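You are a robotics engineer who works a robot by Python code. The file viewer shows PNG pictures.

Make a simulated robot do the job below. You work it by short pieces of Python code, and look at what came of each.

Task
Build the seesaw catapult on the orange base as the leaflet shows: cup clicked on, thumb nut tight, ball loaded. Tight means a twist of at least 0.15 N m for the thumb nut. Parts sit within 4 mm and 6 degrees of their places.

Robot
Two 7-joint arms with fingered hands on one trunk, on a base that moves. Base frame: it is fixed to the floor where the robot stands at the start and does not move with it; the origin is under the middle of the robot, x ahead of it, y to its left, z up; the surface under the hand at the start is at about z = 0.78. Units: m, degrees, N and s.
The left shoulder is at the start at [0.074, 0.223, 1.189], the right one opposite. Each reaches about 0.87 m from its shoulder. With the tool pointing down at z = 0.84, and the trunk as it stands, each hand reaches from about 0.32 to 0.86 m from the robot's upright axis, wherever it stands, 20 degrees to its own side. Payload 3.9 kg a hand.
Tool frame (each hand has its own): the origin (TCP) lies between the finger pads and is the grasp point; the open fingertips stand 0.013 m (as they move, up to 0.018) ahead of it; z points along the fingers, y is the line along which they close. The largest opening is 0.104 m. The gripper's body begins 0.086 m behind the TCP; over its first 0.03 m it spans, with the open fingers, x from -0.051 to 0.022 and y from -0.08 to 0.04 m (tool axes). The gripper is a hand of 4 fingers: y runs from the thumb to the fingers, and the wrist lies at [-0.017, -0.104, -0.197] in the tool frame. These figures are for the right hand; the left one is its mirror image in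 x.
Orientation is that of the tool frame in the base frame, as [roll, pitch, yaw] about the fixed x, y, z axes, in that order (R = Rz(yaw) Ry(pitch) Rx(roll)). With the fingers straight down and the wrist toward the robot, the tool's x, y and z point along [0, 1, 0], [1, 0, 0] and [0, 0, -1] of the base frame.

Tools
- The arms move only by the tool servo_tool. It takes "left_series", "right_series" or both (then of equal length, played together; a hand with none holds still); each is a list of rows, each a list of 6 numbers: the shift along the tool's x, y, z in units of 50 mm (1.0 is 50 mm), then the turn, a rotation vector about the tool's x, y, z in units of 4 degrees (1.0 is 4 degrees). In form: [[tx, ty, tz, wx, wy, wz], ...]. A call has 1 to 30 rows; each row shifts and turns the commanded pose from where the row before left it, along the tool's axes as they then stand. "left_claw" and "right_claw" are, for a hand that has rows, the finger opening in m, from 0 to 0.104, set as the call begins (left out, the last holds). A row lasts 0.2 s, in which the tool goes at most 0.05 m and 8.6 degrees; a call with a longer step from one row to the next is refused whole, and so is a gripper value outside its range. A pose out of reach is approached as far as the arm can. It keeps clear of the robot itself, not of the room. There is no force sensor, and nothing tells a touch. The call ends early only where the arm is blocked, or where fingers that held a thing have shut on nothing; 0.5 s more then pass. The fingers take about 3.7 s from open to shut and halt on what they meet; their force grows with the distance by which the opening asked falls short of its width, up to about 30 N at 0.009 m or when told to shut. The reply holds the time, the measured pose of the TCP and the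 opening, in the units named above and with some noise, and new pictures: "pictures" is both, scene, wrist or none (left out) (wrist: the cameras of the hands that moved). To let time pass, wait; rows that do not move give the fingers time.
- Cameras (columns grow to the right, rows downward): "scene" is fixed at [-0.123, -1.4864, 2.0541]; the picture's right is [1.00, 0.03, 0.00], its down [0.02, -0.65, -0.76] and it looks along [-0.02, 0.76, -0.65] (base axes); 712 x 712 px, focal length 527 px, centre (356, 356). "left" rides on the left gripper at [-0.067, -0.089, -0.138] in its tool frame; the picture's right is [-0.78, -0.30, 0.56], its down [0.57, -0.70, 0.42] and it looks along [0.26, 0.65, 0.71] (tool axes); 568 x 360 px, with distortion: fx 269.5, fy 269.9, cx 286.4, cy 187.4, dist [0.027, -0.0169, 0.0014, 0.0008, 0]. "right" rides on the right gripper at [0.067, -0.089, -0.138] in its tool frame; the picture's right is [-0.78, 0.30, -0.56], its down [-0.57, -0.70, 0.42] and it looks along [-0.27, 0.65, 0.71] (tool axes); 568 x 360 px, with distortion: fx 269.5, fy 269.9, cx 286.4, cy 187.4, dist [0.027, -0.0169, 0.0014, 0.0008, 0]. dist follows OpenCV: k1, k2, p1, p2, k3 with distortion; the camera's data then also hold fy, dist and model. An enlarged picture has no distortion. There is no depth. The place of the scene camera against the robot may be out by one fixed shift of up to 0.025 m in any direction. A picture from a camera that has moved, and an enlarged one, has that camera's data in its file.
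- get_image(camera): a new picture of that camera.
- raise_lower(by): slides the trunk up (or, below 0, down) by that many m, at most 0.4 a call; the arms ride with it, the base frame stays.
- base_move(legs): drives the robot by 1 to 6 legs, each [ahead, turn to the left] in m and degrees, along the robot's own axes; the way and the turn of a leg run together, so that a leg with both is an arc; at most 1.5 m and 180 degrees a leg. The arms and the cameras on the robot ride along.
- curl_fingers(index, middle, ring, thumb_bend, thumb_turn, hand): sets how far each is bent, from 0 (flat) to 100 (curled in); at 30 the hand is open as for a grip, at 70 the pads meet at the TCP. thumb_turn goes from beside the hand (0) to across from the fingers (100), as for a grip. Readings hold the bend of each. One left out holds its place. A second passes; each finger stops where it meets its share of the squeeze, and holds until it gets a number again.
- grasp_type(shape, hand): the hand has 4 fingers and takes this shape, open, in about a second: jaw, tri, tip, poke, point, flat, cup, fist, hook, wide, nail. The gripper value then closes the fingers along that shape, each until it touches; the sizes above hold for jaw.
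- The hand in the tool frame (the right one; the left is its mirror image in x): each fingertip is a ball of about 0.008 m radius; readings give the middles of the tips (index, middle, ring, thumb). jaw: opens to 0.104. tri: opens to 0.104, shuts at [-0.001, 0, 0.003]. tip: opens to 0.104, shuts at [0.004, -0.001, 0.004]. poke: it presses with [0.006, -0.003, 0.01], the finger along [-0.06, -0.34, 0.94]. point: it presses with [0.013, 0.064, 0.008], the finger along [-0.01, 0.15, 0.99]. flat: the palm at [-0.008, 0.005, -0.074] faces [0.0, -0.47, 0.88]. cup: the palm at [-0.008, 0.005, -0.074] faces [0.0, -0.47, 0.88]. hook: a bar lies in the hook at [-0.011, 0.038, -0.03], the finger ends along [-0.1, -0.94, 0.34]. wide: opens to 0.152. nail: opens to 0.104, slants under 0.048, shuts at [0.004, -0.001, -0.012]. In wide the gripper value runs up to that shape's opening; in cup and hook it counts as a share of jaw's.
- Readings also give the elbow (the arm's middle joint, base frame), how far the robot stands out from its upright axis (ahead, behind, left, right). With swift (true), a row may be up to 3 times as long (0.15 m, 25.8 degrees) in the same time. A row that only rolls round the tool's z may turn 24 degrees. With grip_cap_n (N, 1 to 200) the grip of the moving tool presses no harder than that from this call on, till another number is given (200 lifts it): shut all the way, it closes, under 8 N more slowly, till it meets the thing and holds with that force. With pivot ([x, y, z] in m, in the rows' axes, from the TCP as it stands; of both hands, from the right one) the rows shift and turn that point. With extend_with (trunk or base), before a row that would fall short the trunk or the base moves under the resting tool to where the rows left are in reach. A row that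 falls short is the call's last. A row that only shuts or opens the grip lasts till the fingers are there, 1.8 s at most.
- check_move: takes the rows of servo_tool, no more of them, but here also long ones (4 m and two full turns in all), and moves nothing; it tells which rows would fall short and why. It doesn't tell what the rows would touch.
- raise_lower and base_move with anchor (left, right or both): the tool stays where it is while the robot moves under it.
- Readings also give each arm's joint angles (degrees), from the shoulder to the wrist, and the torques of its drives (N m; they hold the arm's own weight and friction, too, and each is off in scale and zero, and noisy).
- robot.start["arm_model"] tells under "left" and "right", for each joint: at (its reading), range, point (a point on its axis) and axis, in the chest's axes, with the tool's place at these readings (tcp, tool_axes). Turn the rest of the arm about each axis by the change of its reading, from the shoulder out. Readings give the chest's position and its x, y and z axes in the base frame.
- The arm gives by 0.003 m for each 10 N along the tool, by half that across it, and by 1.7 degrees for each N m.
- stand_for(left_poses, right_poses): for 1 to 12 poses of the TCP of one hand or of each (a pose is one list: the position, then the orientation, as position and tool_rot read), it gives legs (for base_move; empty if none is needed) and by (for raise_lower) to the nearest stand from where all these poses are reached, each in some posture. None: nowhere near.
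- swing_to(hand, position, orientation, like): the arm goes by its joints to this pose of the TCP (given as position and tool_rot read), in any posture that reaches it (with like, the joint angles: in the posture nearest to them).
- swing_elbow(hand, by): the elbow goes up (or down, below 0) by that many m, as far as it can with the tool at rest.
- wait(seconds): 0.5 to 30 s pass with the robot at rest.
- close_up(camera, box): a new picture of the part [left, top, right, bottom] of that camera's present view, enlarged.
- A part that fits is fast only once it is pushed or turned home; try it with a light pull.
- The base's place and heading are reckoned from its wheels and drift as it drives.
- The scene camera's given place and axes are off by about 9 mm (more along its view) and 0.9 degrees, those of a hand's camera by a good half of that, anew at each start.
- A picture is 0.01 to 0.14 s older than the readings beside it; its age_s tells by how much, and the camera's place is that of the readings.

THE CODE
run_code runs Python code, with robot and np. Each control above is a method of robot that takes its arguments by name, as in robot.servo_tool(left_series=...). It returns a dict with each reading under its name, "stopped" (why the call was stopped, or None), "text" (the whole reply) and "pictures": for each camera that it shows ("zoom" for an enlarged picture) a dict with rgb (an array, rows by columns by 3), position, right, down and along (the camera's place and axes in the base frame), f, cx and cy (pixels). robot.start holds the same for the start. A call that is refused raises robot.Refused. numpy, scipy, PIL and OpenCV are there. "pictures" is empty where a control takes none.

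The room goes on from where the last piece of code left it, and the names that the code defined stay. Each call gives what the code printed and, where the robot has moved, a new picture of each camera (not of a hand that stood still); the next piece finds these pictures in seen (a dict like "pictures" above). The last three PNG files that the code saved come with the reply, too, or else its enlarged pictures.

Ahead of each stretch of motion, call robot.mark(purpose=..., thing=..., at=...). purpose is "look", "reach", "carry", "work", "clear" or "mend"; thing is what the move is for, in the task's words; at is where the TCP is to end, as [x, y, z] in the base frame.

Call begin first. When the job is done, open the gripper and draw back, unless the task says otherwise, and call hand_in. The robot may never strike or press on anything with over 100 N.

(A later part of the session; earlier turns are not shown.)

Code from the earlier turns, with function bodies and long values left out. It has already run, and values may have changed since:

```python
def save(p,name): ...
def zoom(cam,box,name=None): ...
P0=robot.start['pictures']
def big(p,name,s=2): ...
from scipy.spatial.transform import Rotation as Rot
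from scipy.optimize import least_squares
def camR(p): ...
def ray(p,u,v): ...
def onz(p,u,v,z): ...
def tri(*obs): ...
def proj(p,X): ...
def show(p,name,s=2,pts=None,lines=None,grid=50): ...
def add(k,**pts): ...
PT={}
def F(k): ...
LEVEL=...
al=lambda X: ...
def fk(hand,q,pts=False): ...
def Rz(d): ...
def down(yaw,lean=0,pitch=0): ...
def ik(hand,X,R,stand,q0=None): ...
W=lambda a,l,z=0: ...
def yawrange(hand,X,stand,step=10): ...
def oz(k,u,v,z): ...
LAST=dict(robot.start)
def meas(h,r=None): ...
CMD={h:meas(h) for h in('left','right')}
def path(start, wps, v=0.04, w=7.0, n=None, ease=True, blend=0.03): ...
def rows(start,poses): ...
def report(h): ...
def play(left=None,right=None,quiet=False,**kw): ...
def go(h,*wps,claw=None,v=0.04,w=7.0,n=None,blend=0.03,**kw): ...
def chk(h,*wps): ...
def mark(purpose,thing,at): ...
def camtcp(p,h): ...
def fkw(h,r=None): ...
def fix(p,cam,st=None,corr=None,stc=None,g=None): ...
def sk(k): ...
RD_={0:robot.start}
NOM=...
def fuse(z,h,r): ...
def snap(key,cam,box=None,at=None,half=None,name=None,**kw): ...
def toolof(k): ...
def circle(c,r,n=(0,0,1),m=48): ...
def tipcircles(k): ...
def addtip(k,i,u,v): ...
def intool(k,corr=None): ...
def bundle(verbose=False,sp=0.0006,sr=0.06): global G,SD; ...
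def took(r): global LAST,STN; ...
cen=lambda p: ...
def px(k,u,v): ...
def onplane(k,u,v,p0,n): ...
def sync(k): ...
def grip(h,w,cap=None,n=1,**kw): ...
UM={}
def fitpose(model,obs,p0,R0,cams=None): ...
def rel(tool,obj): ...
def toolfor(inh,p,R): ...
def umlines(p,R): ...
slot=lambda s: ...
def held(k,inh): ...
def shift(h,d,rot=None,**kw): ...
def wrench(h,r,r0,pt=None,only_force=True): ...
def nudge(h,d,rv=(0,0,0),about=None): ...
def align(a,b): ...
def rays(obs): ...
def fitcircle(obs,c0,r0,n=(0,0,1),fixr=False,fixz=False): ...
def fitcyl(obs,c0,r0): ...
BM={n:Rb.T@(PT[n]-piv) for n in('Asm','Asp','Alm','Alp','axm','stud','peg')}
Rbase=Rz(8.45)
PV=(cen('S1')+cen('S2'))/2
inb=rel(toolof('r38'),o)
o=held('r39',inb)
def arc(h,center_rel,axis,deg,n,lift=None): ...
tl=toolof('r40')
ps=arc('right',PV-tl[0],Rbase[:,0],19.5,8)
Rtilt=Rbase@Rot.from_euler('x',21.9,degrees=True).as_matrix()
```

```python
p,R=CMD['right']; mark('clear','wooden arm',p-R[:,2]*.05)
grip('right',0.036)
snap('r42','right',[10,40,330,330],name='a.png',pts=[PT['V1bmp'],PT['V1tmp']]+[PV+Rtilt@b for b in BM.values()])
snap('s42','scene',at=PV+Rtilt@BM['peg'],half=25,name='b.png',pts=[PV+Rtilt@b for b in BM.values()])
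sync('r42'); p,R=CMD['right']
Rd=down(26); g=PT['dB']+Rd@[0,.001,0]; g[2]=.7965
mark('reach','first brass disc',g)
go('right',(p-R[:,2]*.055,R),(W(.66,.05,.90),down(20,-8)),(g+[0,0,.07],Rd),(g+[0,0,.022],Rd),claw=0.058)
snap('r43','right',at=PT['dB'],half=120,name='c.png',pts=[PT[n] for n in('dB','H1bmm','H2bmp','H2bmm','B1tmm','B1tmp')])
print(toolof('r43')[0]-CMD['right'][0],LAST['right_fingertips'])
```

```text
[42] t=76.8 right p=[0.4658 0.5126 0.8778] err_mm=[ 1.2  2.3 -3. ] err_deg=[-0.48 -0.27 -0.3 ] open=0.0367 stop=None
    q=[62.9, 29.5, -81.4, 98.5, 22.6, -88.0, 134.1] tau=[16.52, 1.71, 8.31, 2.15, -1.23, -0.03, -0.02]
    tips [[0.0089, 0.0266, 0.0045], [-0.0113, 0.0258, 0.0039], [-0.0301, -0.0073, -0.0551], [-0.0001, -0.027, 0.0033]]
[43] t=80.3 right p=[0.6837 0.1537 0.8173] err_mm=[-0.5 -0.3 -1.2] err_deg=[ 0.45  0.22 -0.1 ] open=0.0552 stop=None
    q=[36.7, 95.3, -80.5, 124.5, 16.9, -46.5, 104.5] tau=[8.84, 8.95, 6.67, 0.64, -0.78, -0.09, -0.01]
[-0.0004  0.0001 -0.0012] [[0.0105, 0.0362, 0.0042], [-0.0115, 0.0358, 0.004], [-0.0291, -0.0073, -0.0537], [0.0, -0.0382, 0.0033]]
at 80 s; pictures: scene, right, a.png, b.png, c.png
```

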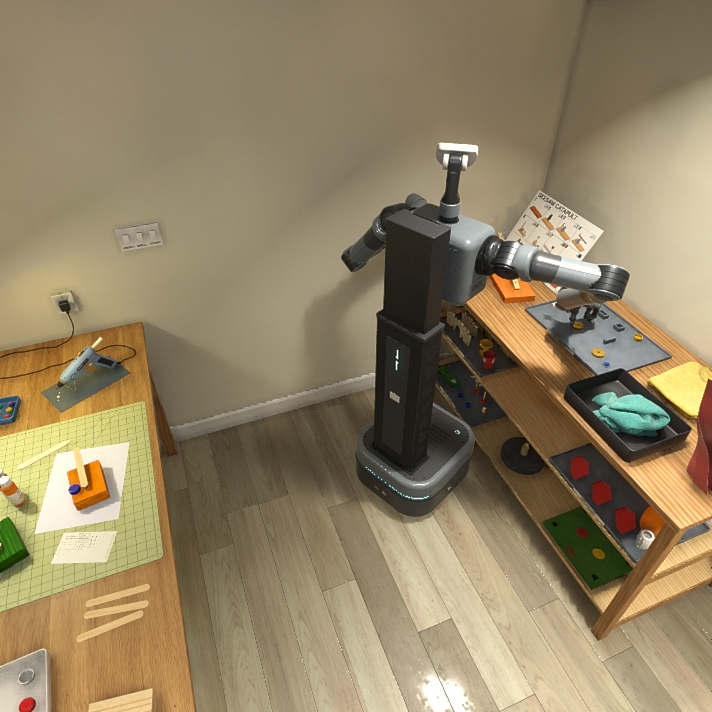

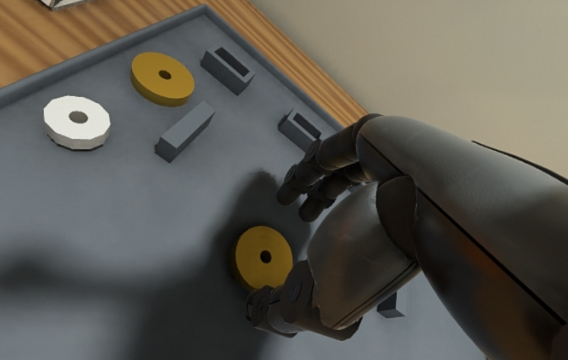

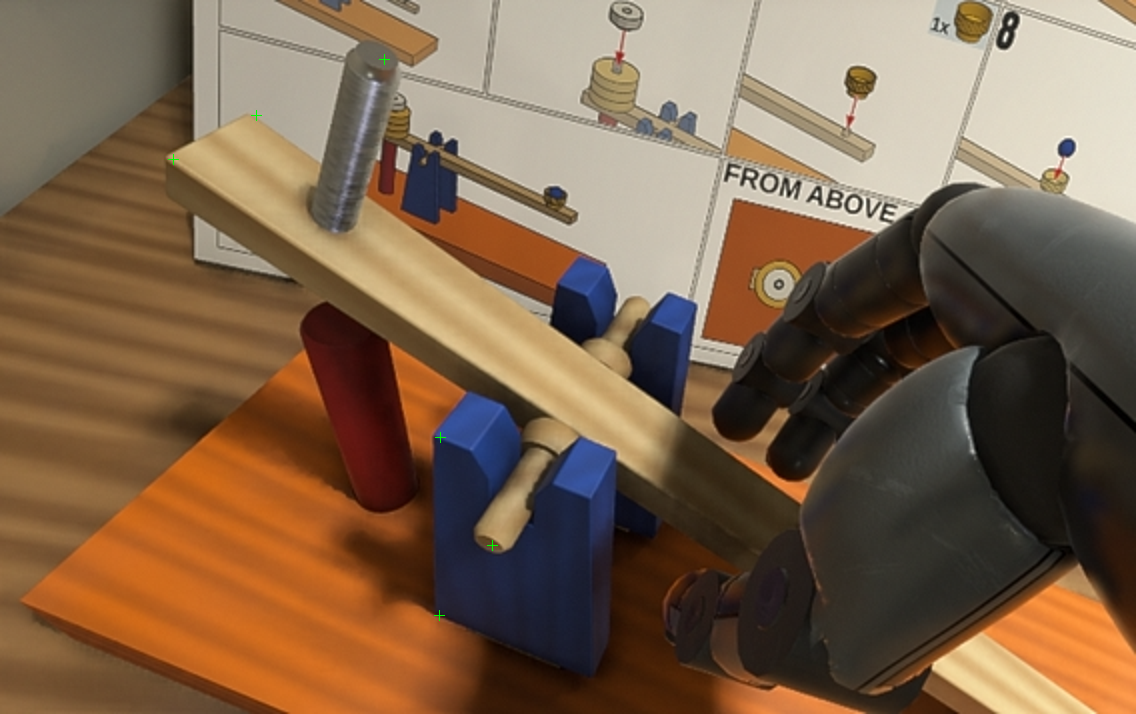

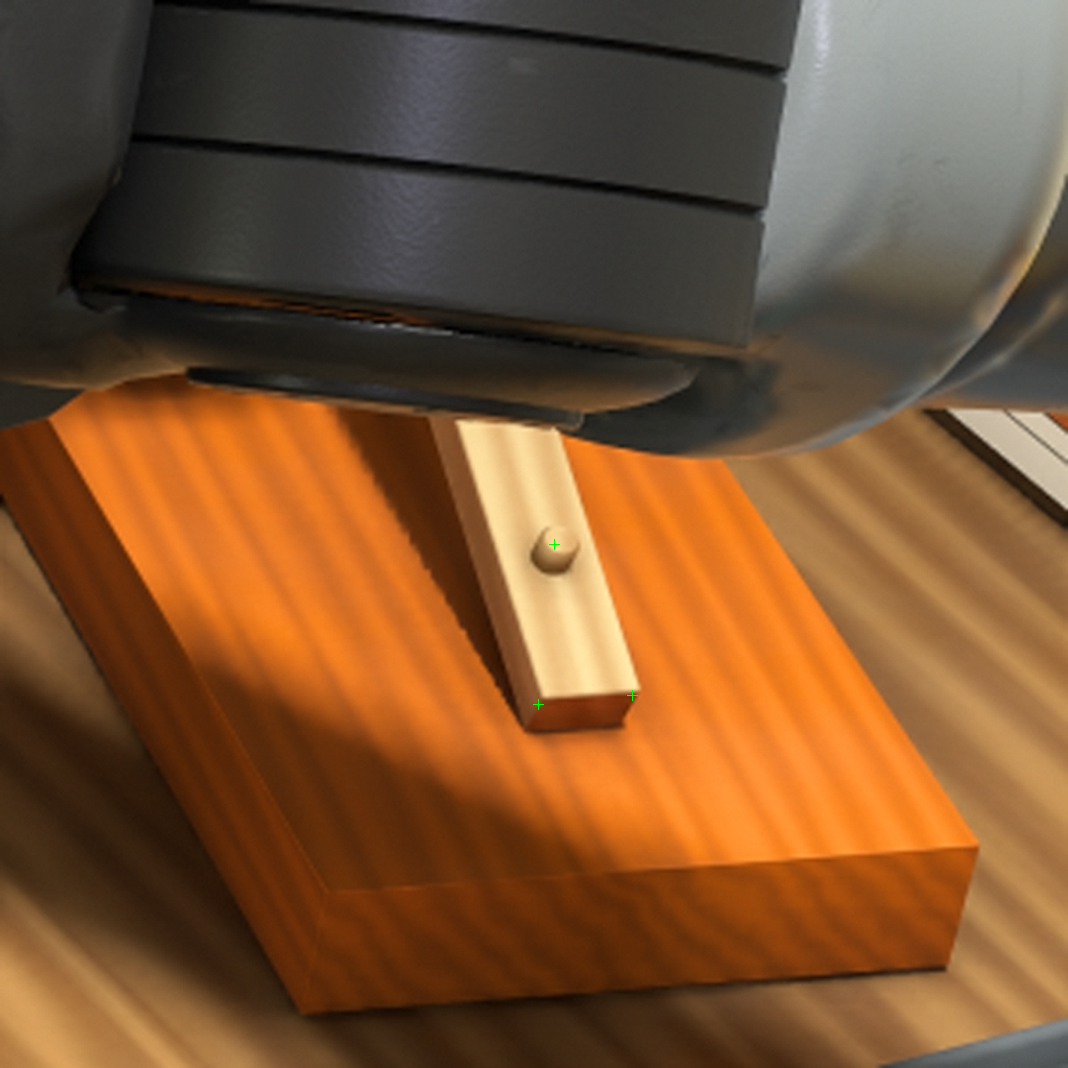

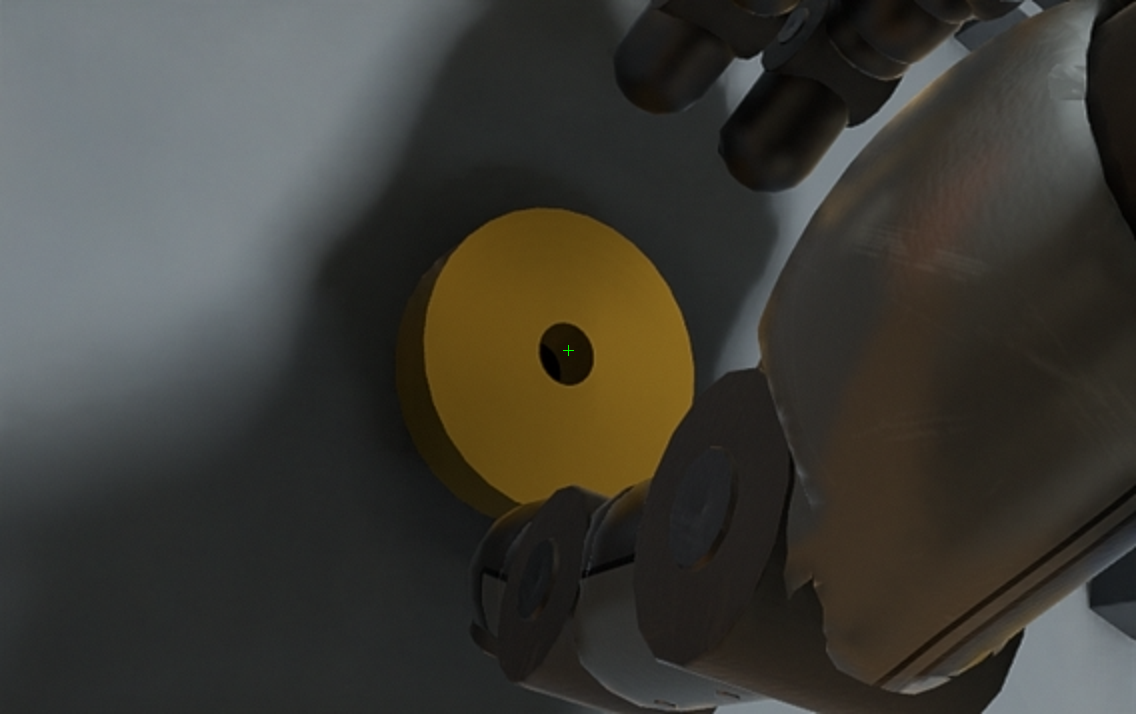

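```python
add('r42',V1bmp=(436,613),V1tmp=(434,435),V1tpp=(470,390),V1tpm=(616,451),V2tpp=(582,256),V2tpm=(698,304),V1bmm=(593,676),Omp=(19,601))
add('r43',dB=(566,354)); snap('r43b','right',[20,20,300,190],name='c.png',pts=[PT[n] for n in('dA','nut','H1bmm','H2bmp','H2bmm','B1tmm','B1tmp')]); bundle()
beamT=fitpose(BM,{'r42':dict(stud=(374,55),Asp=(249,112),Asm=(165,159),axm=(489,544)),'s42':dict(peg=(558,539),Alm=(540,698),Alp=(639,690))},PV,Rtilt); print(Rbase.T@(beamT[0]-PV)*1000)
sync('r43'); g=PT['dB']+Rd@[0.0003,.001,0]; g[2]=.7945
go('right',(g,Rd),v=0.008); print(wrench('right',LAST,RD_[43]),LAST['right_fingertips'])
snap('r44','right',at=PT['dB'],half=120,name='a.png',pts=[PT[n] for n in('dB','H1bmm','H2bmp','H2bmm','B1tmm','B1tmp')])
snap('s44','scene',at=PT['dB'],half=15,name='b.png'); print(toolof('r44')[0])
```

```text
left mm [-5.7  0.8  0.3] deg [-0.49  0.3   0.39] sd [0.4 0.4 0.7] [0.07 0.07 0.06]
right mm [ 4.2 -0.3  7.1] deg [ 0.29 -0.46  0.77] sd [0.4 0.4 0.7] [0.06 0.05 0.05]
scene mm [-1.3 11.3  1.8] deg [-0.12 -0.03  0.49] sd [2.9 2.4 1.9] [0.05 0.07 0.06]
G [-1.9357  0.1232] -0.3370422501191273 cost 160.8 507
l1a rms 1.9 max 4.4 peg
r17b rms 2.0 max 3.9 H1bmm
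r28 rms 2.9 max 4.8 H3bmm
s2 rms 1.4 max 4.3 Asp
('right', 40) [ 0.3  -0.21 -0.61] [ 0.   -0.01  0.01]
('right', 42) [ 0.55  0.38 -0.08] [-0.01  0.01  0.  ]
('right', 43) [ 0.28 -0.31  0.1 ] [ 0.01  0.01 -0.  ]
fit [0.4578 0.5559 0.8936] rpy [21.69 -0.71  8.42] res [ 0.   0.4 -0.2  0.5  0.3 -1.  -0.   0.2 -0.8 -0.1  2.9  0.9 -2.2 -1. ]
[-0.5225 -0.0661  0.9346]
[44] t=81.8 right p=[0.684  0.1544 0.7963] err_mm=[0.1 0.2 1.8] err_deg=[-0.04  0.09  0.  ] open=0.0563 stop=None
    q=[37.4, 92.3, -83.4, 121.6, 13.8, -46.4, 106.6] tau=[8.31, 7.78, 4.93, 1.0, -0.28, 0.2, -0.09]
[1.26 0.01 3.81] [[0.0105, 0.0362, 0.0042], [-0.0104, 0.0359, 0.0038], [-0.0291, -0.0073, -0.0537], [0.0, -0.0382, 0.0033]]
[0.6838 0.1545 0.7961]
at 82 s; pictures: scene, right, c.png, a.png, b.png
```

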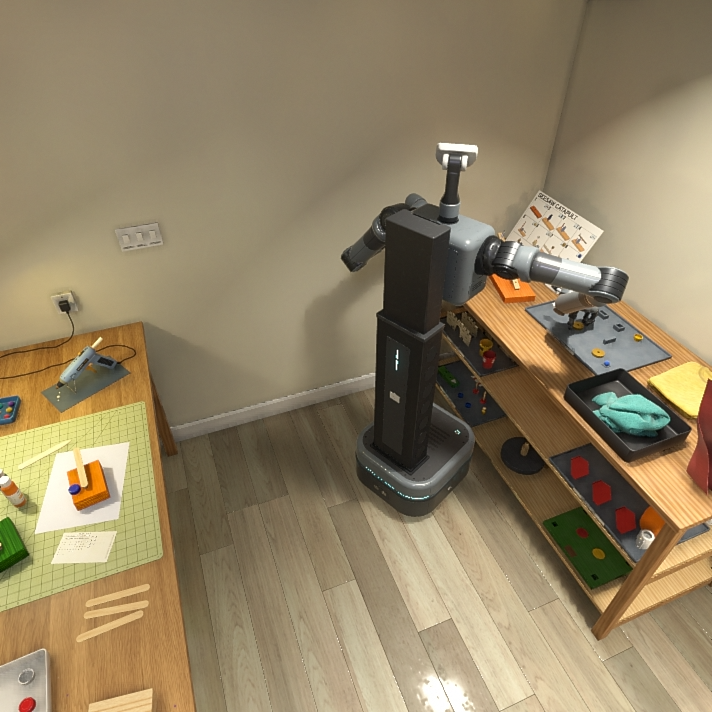

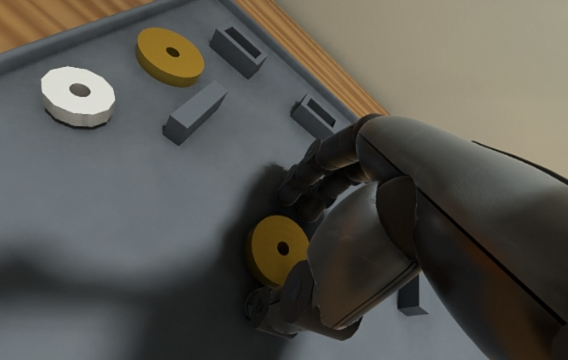

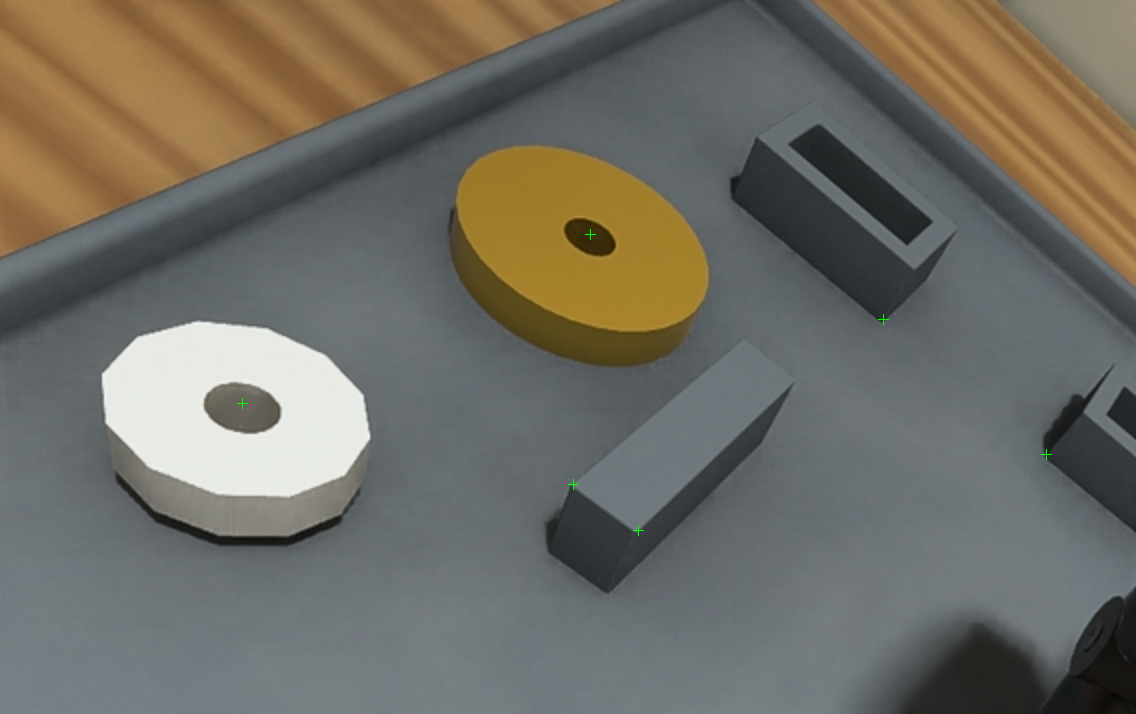

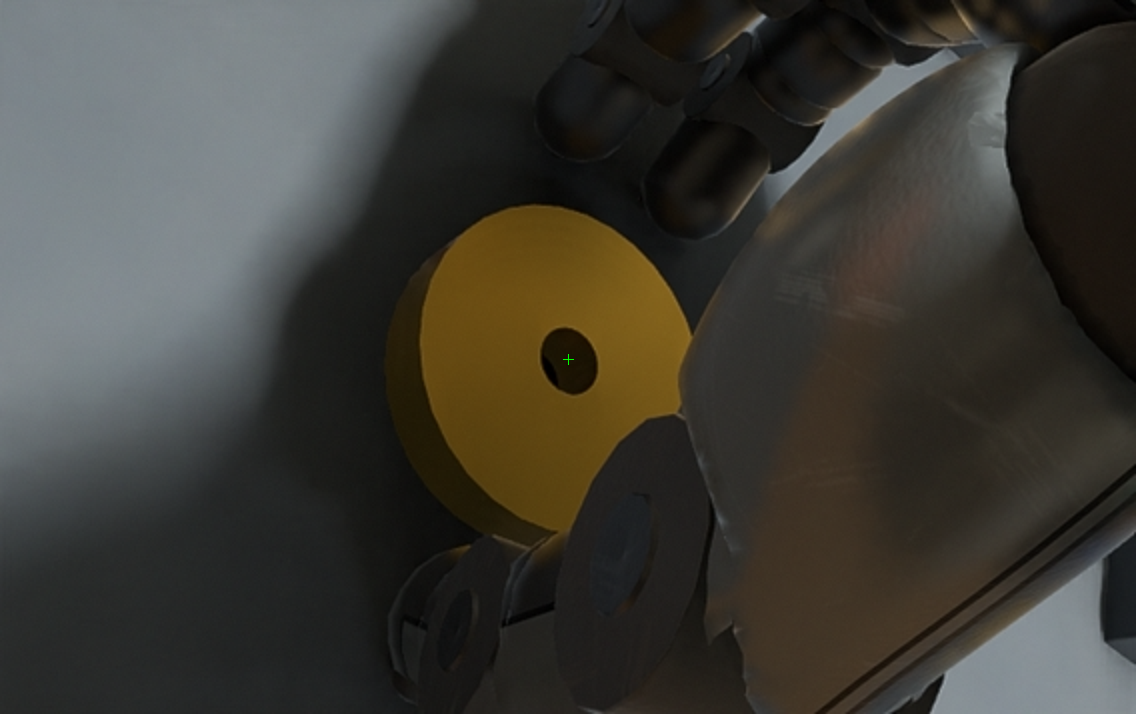

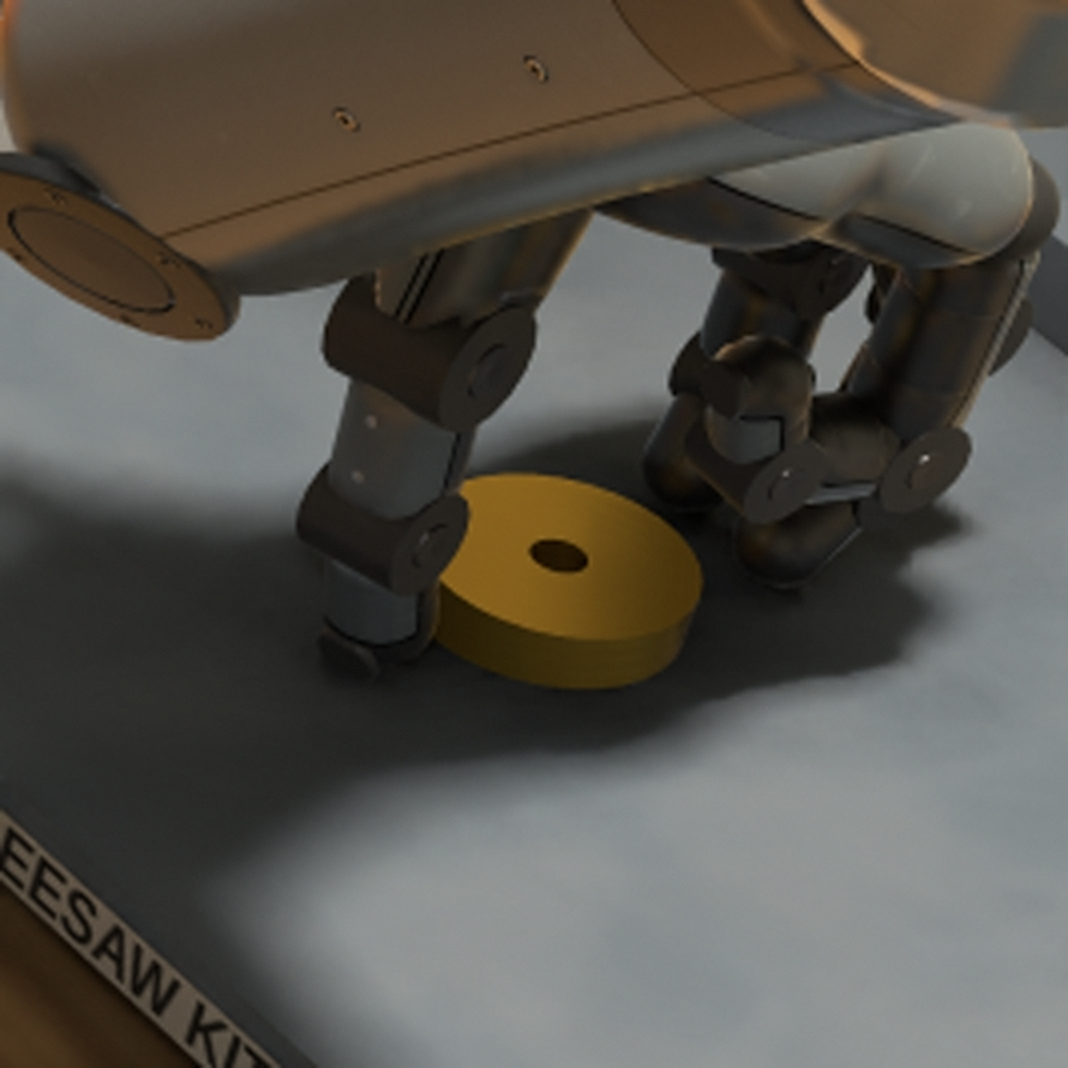

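```python
add('r43b',nut=(243,407),dA=(590,237),B1tmp=(574,486),B1tmm=(636,531),B1bmm=(608,594),H1bmm=(882,321),H2bmp=(1046,456))
p,R=CMD['right']
play(right=[(p+[0,0,.0007],R)],right_claw=0.0,grip_cap_n=10)
grip('right',0.0)
mark('carry','first brass disc',beamT[0]+beamT[1]@BM['stud'])
go('right',(p+[0,0,.035],R),v=0.008); print(LAST['right_fingertips'])
snap('r47','right',at=CMD['right'][0],half=80,name='a.png')
snap('s47','scene',at=CMD['right'][0],half=15,name='b.png')
```

```text
[45] t=83.9 right p=[0.6832 0.1564 0.7963] err_mm=[-0.7  2.2  1.1] err_deg=[0.05 0.13 0.2 ] open=0.0346 stop=None
    q=[37.5, 92.4, -83.4, 121.7, 14.0, -46.2, 106.5] tau=[8.08, 7.85, 4.58, 0.28, -0.23, -0.06, -0.17]
[46] t=84.3 right p=[0.6833 0.1564 0.7963] err_mm=[-0.6  2.2  1.1] err_deg=[0.   0.22 0.2 ] open=0.0342 stop=None
    q=[37.5, 92.4, -83.4, 121.7, 14.1, -46.2, 106.5] tau=[7.86, 7.84, 4.67, 0.5, -0.29, 0.0, -0.12]
    tips [[0.0088, 0.0236, 0.0042], [-0.0112, 0.0248, 0.0035], [-0.0297, -0.0074, -0.0626], [-0.0005, -0.0279, 0.0031]]
[47] t=85.8 right p=[0.6844 0.1542 0.8281] err_mm=[ 0.5  0.  -1.4] err_deg=[-0.09  0.18 -0.1 ] open=0.0347 stop=None
    q=[39.3, 96.7, -81.8, 125.9, 19.0, -47.0, 103.3] tau=[10.11, 9.01, 7.34, 0.61, -0.78, -0.06, -0.09]
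[[0.0088, 0.0236, 0.0042], [-0.0112, 0.0248, 0.0035], [-0.0299, -0.0047, -0.0641], [-0.0013, -0.0278, 0.0036]]
at 86 s; pictures: scene, right, a.png, b.png
```

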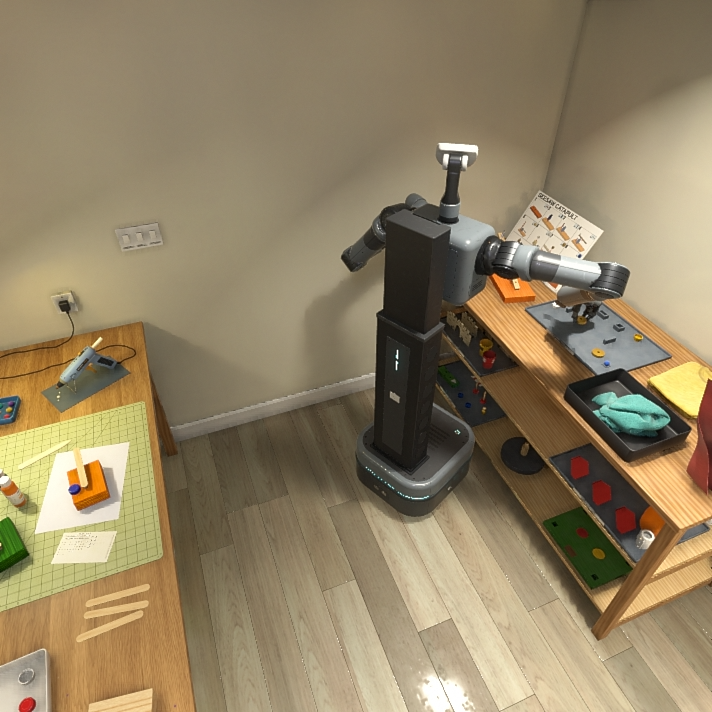

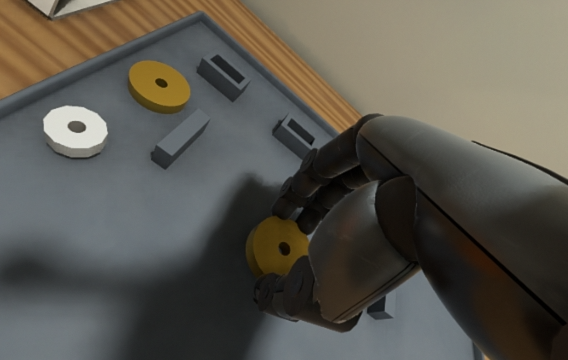

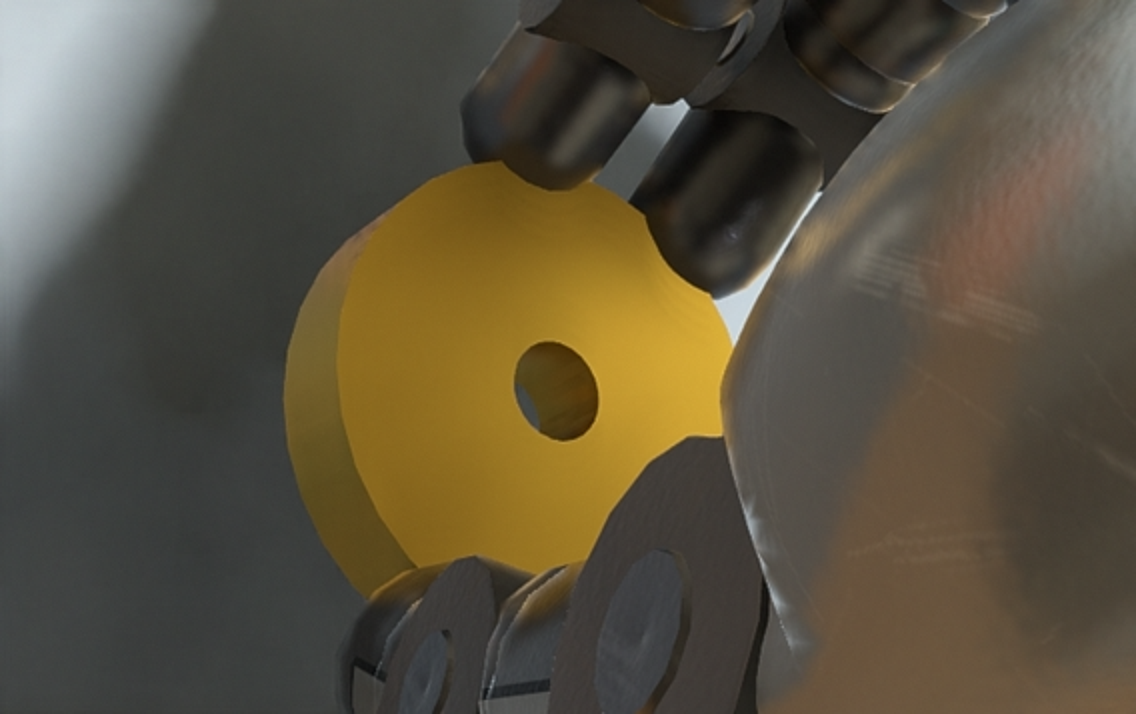

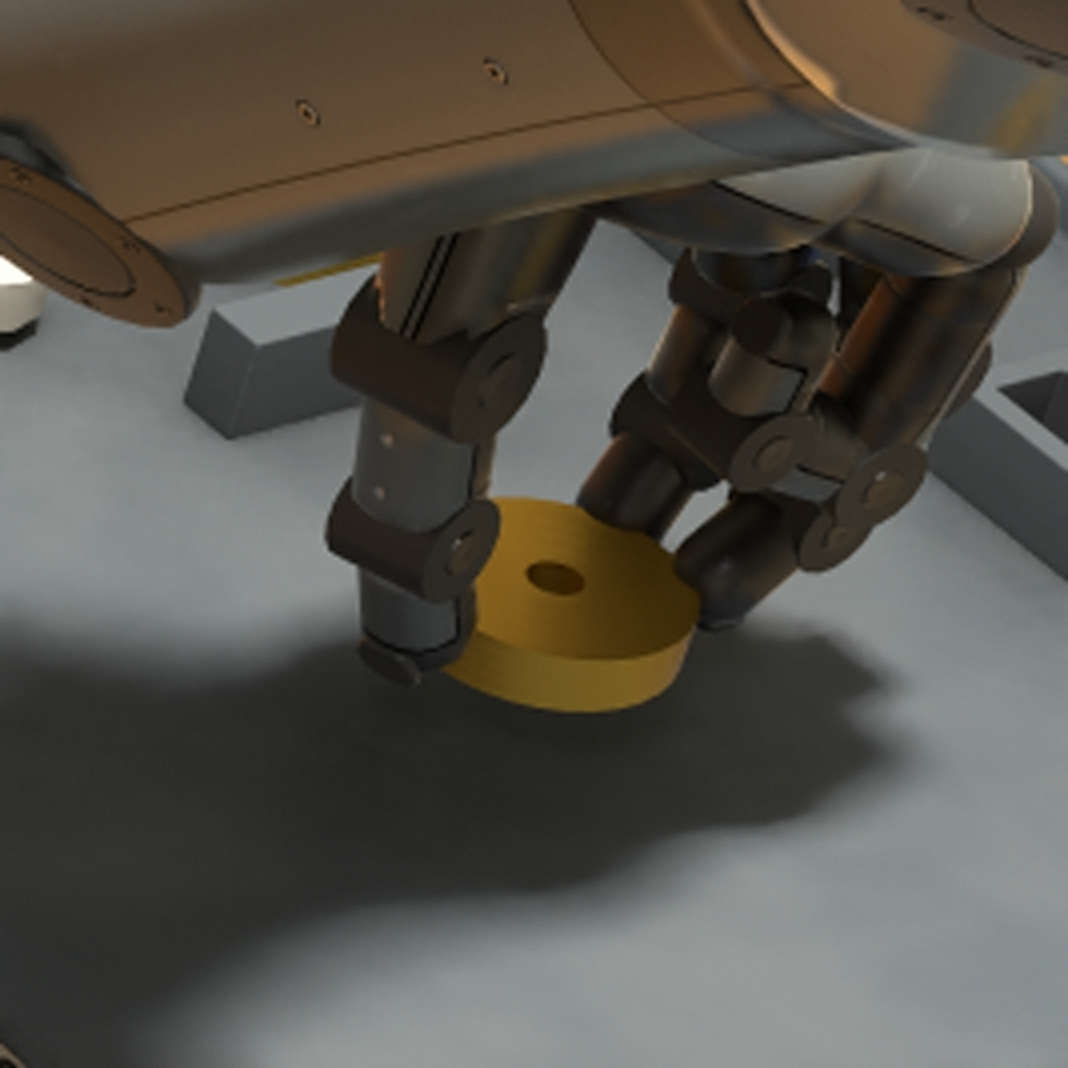

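```python
bundle()
def fitrings(rings,c0,n0,wn=1e-3):
    # rings: (radius, height along the axis, {picture: points})
    RR=[(r,h,rays(o)) for r,h,o in rings]; n0=np.array(n0,float); a=np.cross(n0,[0,1,0]); a/=np.linalg.norm(a); b=np.cross(n0,a)
    def N(x): n=n0+a*x[3]+b*x[4]; return n/np.linalg.norm(n)
    def res(x):
        n=N(x); out=[]
        for r,h,RS in RR:
            c=x[:3]+n*h
            for o,d in RS:
                e=o+d*((c-o)@n)/(d@n)-c; m=np.linalg.norm(e); t=np.cross(n,e/m); w=np.cross(t,d); out.append((m-r)*abs(e@w)/m/np.linalg.norm(w))
        return np.r_[np.array(out)*1000,x[3:]*57.3*wn]
    s=least_squares(res,np.r_[c0,0,0],x_scale=[.001]*3+[.02]*2); print('rings',s.x[:3],'n',N(s.x),'res',np.round(s.fun[:-2],2)); return s.x[:3],N(s.x)
DT=.0096
d47=[(.022,0,{'r47':[(336,345),(350,275),(400,203),(470,164),(610,191),(733,345),(352,455),(415,563)],'s47':[(520,497),(570,504),(600,659),(540,654),(680,638)]}),
 (.0046,0,{'r47':[(514,384),(549,341),(598,397),(562,441)],'s47':[(526,575),(585,582),(555,562),(557,596)]}),
 (.022,-DT,{'r47':[(284,395),(298,310),(296,475),(355,586)],'s47':[(580,712),(500,700),(660,692)]})]
p,R=toolof('r47'); c,n=fitrings(d47,p-[0,0,.003],[0,0,1]); dc,dn=R.T@(c-p),R.T@n; print(dc,dn)
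sync('r47')
st=beamT[0]+beamT[1]@BM['stud']; sa=beamT[1][:,2]; print(st,sa)
R0_=down(40); R0_=align(R0_@dn,[0,0,1])@R0_; Rt=align([0,0,1],sa)@R0_; T=st+sa*(DT+.008)-Rt@dc
wp=[(W(.68,-.08,.93),down(28)),(W(.65,.22,1.01),Rt),(T+sa*.03,Rt),(T,Rt)]
chk('right',*wp)
def campic(h,p,R):
    z=dict(P0[h]); t,Q=NOM[h]; z['position']=p+R@t; z['right'],z['down'],z['along']=(R@Q).T; return fix(z,h)
pl,Rl=CMD['left']; wr=pl+Rl@[.017,-.104,-.197]
for yw,pi in[(20,-15),(10,-10),(10,-15),(5,-15),(10,-20)]:
    R2=down(yw,0,pi); p2=wr-R2@[.017,-.104,-.197]; print(yw,pi,p2,campic('left',p2,R2)['position'],proj(campic('left',p2,R2),np.array([st+[0,0,.03],PV,PT['hole'],PV+Rbase@BM['peg']])).round().tolist())
```

```text
left mm [-5.7  0.8  0.3] deg [-0.49  0.3   0.39] sd [0.4 0.4 0.7] [0.07 0.07 0.06]
right mm [ 4.2 -0.3  7.1] deg [ 0.29 -0.46  0.77] sd [0.4 0.4 0.7] [0.06 0.05 0.04]
scene mm [-1.3 11.5  1.8] deg [-0.12 -0.03  0.48] sd [2.8 2.4 1.9] [0.05 0.07 0.06]
G [-1.9326  0.1468] -0.3393200387905473 cost 164.5 521
l1a rms 1.9 max 4.4 peg
r17b rms 2.0 max 3.8 H1bmm
r28 rms 2.9 max 4.8 H3bmm
s2 rms 1.5 max 4.3 Asp
('right', 40) [ 0.3  -0.21 -0.6 ] [ 0.   -0.01  0.01]
('right', 42) [ 0.55  0.39 -0.07] [-0.01  0.01  0.  ]
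('right', 43) [ 0.21 -0.25 -0.15] [ 0.01  0.   -0.01]
rings [0.6855 0.152  0.8233] n [0.0061 0.0036 1.    ] res [-0.02  0.03 -0.15  0.03 -0.07 -0.02 -0.12 -0.2   0.04  0.01 -0.44 -0.11 -0.34 -0.17 -0.06 -0.03 -0.05 -0.2   0.03  0.06  0.08  0.09  0.21  0.02  0.07  0.31
  0.53  0.12]
[-0.0021 -0.0001  0.0045] [ 0.0012  0.0028 -1.    ]
[0.4512 0.595  0.9616] [ 0.0427 -0.3673  0.9291]
every row is in reach
right fingertips at the last pose, as now bent (base frame): [[0.461, 0.61, 0.986], [0.475, 0.597, 0.98], [0.466, 0.54, 1.031], [0.428, 0.572, 0.973]]
20 -15 [0.2053 0.5967 0.9348] [0.1126 0.4969 1.0476] [[286.0, 26.0], [359.0, 74.0], [348.0, 143.0], [518.0, -50.0]]
10 -10 [0.1947 0.5679 0.9222] [0.0962 0.4874 1.0452] [[222.0, 40.0], [296.0, 81.0], [296.0, 146.0], [412.0, -31.0]]
10 -15 [0.2093 0.5704 0.9348] [0.1006 0.4882 1.0476] [[242.0, 65.0], [313.0, 104.0], [311.0, 167.0], [430.0, -2.0]]
5 -15 [0.2096 0.5572 0.9348] [0.0941 0.4847 1.0476] [[223.0, 84.0], [293.0, 119.0], [295.0, 180.0], [395.0, 19.0]]
10 -20 [0.2228 0.5728 0.9486] [0.1048 0.489  1.0504] [[261.0, 89.0], [330.0, 127.0], [327.0, 189.0], [448.0, 25.0]]
at 86 s; pictures: scene
```

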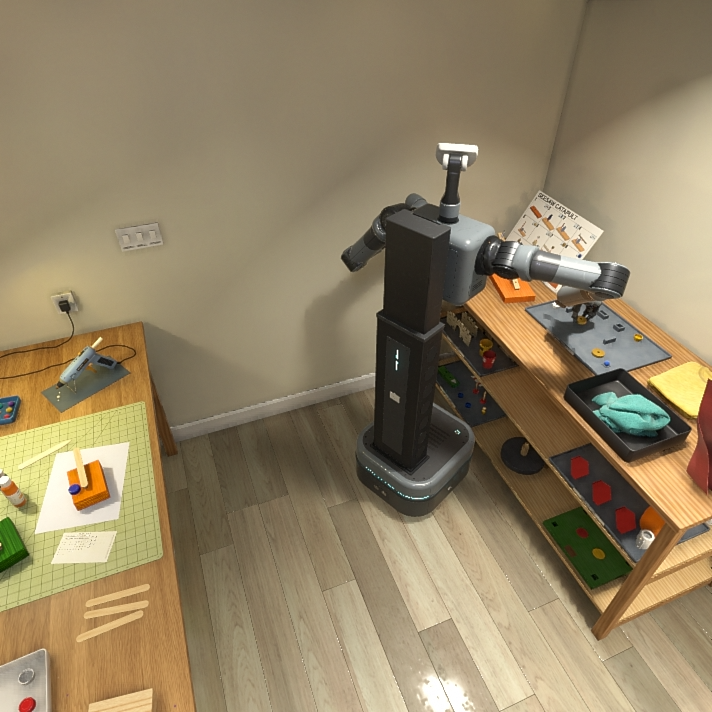

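```python
R2=down(10,0,-20); p2=np.array([.215,.57,.885])
chk('left',(p2,R2))
play(right=path(CMD['right'],wp,0.035,6,blend=0.02),left=path(CMD['left'],[(p2,R2)],0.02,4))
snap('r48','right',at=CMD['right'][0]-[0,0,.02],half=110,name='a.png',pts=[PT[n] for n in LEVEL[-1]]+[beamT[0]+beamT[1]@b for b in BM.values()])
snap('l48','left',at=st,half=48,name='b.png',pts=[PT[n] for n in LEVEL[-1]]+[beamT[0]+beamT[1]@b for b in BM.values()])
snap('l48b','left',at=PT['hole']+[0,-0.02,.06],half=130,name='c.png',pts=[PT[n] for n in LEVEL[-1]+['Opp','Omp','V1bmp','V1bmm']])
```

```text
every row is in reach
left fingertips at the last pose, as now bent (base frame): [[0.272, 0.568, 0.903], [0.269, 0.591, 0.902], [0.264, 0.614, 0.906], [0.159, 0.56, 0.864]]
[48] t=90.0 left p=[0.2142 0.5692 0.8836] err_mm=[-0.8 -0.8 -1.4] err_deg=[0.1  0.02 0.1 ] open=0.1039 stop=None
    q=[-15.5, 31.0, 6.6, 131.2, 59.5, -61.4, -26.8] tau=[5.5, 5.18, 4.43, 7.11, -0.27, 0.95, 0.0]
[48] t=90.0 right p=[0.4479 0.5892 0.9814] err_mm=[-3.   0.8 -1.4] err_deg=[-0.04 -0.03  0.03] open=0.0347 stop=None
    q=[73.7, 30.9, -78.0, 95.6, 25.9, -69.8, 107.0] tau=[17.89, 3.27, 9.87, 1.13, -1.43, 0.34, 0.04]
at 90 s; pictures: scene, right, left, a.png, b.png, c.png
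```

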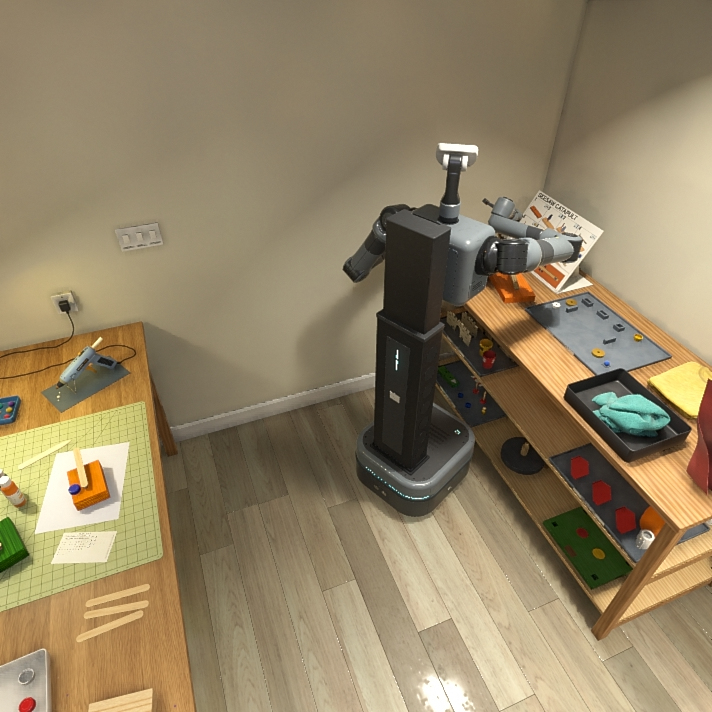

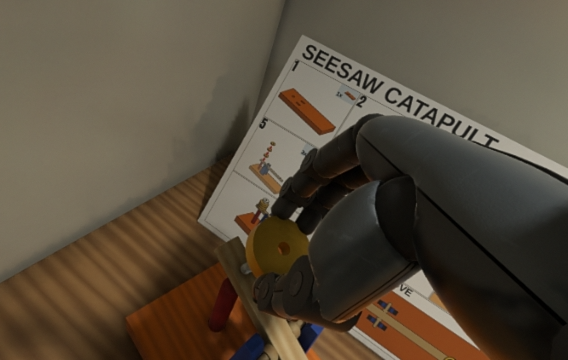

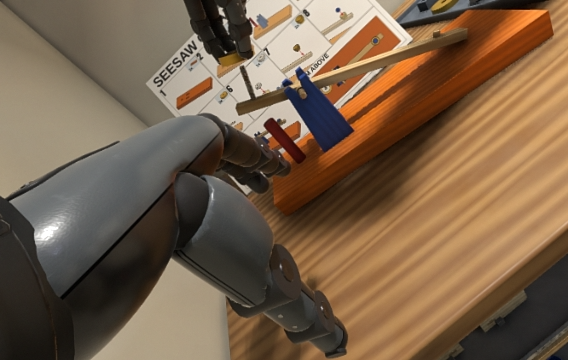

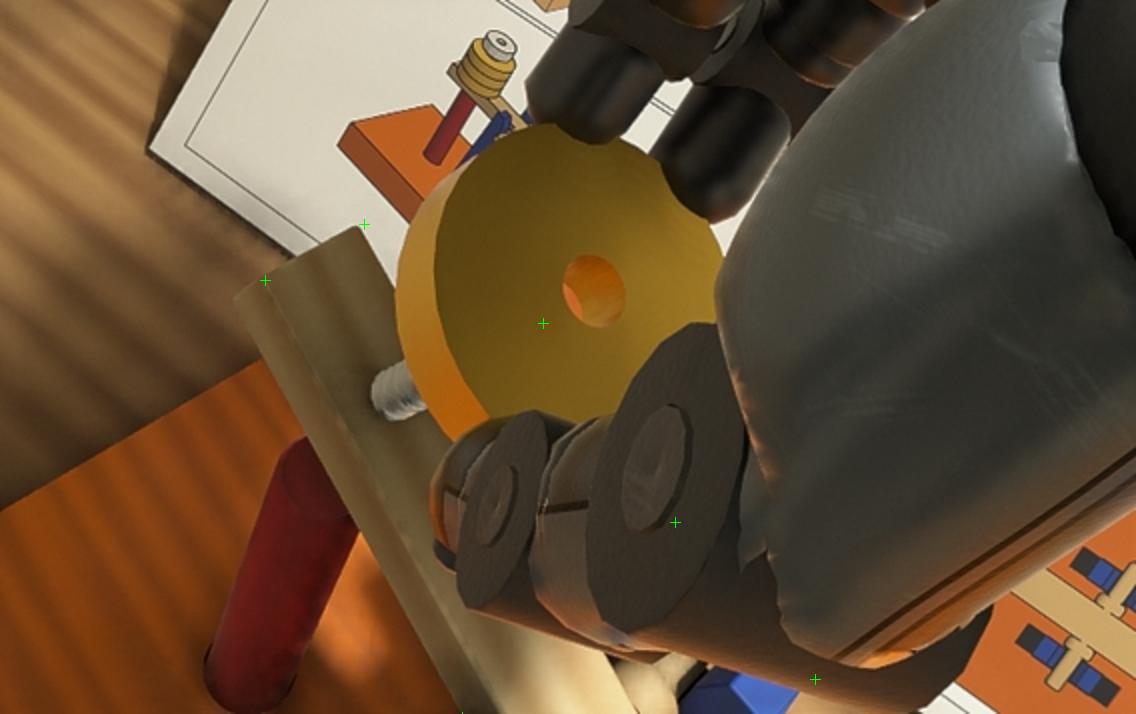

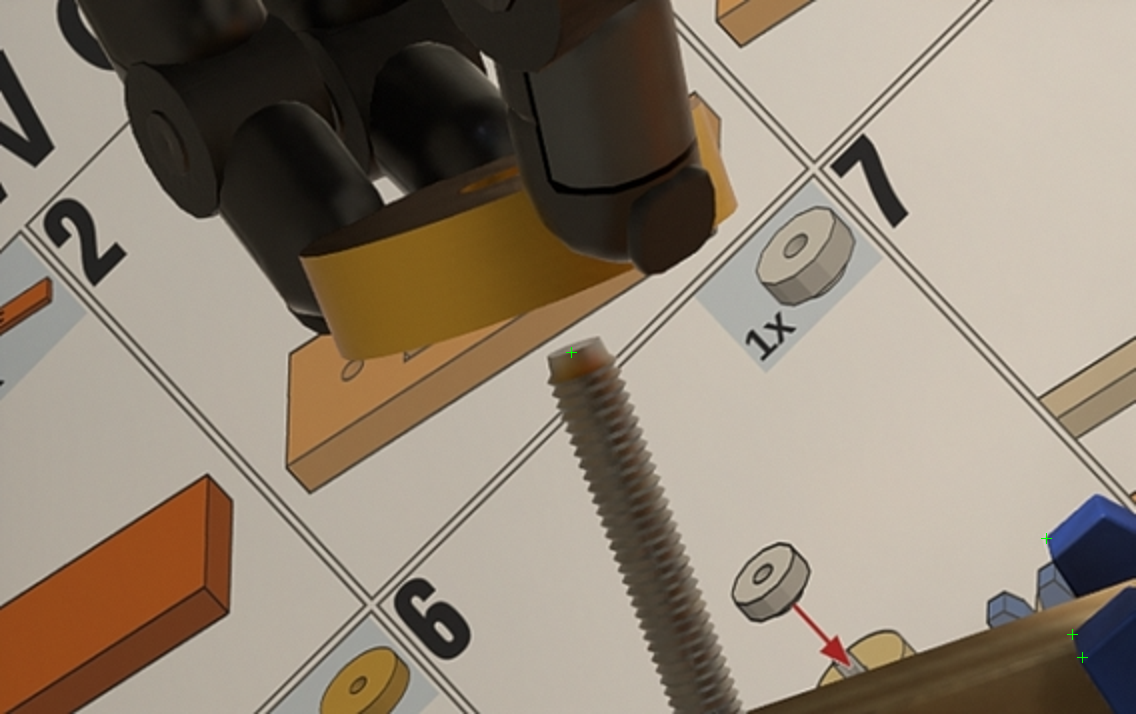

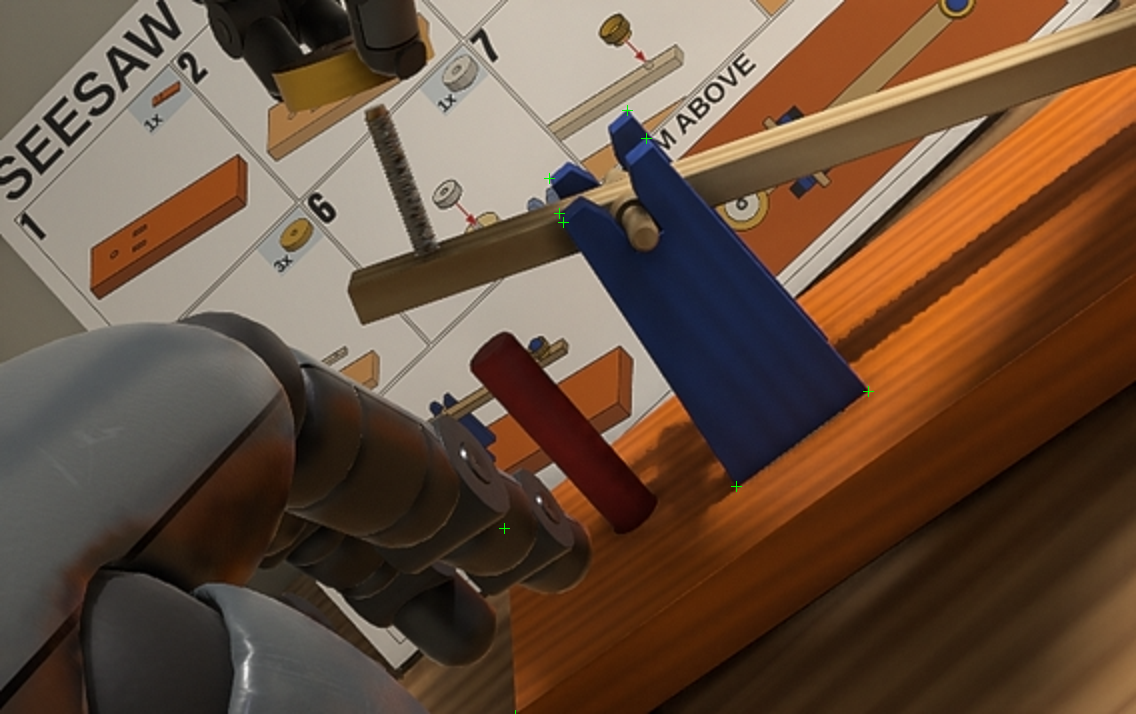

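```python
add('l48',V2tpp=(1046,539)); add('l48b',V1bmp=(737,487),V1bmm=(869,392),V2tpm=(627,110),ptop=(491,349)); bundle()
BM['sb']=np.array([0,.062,.0052])
bm=fitpose(BM,{'r48':dict(Asp=(360,224),Asm=(265,279),sb=(395,392)),'l48':dict(stud=(574,349)),'l48b':dict(axm=(645,237),Asm=(348,290),sb=(428,248)),'s42':dict(peg=(558,539),Alm=(540,698),Alp=(639,690))},*beamT)
st=bm[0]+bm[1]@BM['stud']; sa=bm[1][:,2]
c,n=fitrings([(.022,0,{'l48':[(300,254),(330,232),(380,207),(450,179),(510,156),(350,246),(420,228),(500,199)],'r48':[(434,262),(452,196),(500,139),(550,124),(640,149),(718,248),(450,353),(487,414)]}),
 (.0046,0,{'r48':[(563,281),(589,254),(625,292),(599,328)],'l48':[(462,190)]}),
 (.022,-DT,{'r48':[(396,290),(409,222),(406,357),(445,432)],'l48':[(342,356),(400,350),(480,327),(560,297),(630,268)]})],st+sa*.018,sa)
print('disc bottom in beam frame',bm[1].T@(c-n*DT-st)*1000,np.degrees(bm[1].T@n)); p,R=toolof('r48'); print(R.T@(c-p),R.T@n,dc,dn); print(bm[1].T@(st-beamT[0]-beamT[1]@BM['stud'])*1000)
```

```text
left mm [-5.6  0.8  0.2] deg [-0.49  0.29  0.4 ] sd [0.4 0.4 0.7] [0.07 0.07 0.05]
right mm [ 4.1 -0.3  7.1] deg [ 0.3  -0.45  0.77] sd [0.4 0.4 0.7] [0.06 0.05 0.04]
scene mm [-1.3 11.5  1.8] deg [-0.12 -0.03  0.48] sd [2.8 2.4 1.9] [0.05 0.06 0.06]
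G [-1.9109  0.1508] -0.33815952768518687 cost 169.4 531
l1a rms 1.9 max 4.4 peg
r17b rms 2.0 max 3.8 H1bmm
r28 rms 2.9 max 4.8 H3bmm
s2 rms 1.5 max 4.3 Asp
('right', 40) [ 0.3  -0.22 -0.6 ] [ 0.   -0.01  0.  ]
('right', 42) [ 0.52  0.36 -0.08] [-0.01  0.01 -0.  ]
('right', 43) [ 0.22 -0.26 -0.15] [ 0.01  0.   -0.01]
fit [0.4574 0.5561 0.8939] rpy [21.92  0.29  8.97] res [ 2.5 -0.3 -0.9  0.1  2.4  3.7 -2.9 -1.  -0.8 -0.4 -1.6  1.4 -0.1  7.2 -0.4  0.3  3.2  1.1 -2.6  0.1]
rings [0.4483 0.5888 0.9786] n [ 0.073  -0.4231  0.9031] res [ 0.7  -1.14 -0.84 -0.22  0.25  0.82  0.75  0.2   0.35  0.02 -0.12 -0.46 -0.3   0.16  0.12 -0.24  0.09  0.13  0.1  -0.32 -0.26 -0.05  0.09 -0.16 -0.15  0.79
  1.09  0.78  0.19 -0.29]
disc bottom in beam frame [-4.4441  1.5113  7.8826] [ 0.0933 -3.5029 57.1885]
[-0.0016 -0.001   0.0034] [-0.0655 -0.0123 -0.9978] [-0.0021 -0.0001  0.0045] [ 0.0012  0.0028 -1.    ]
[0.5063 0.1299 0.4063]
at 90 s; pictures: none, as the robot has not moved
```

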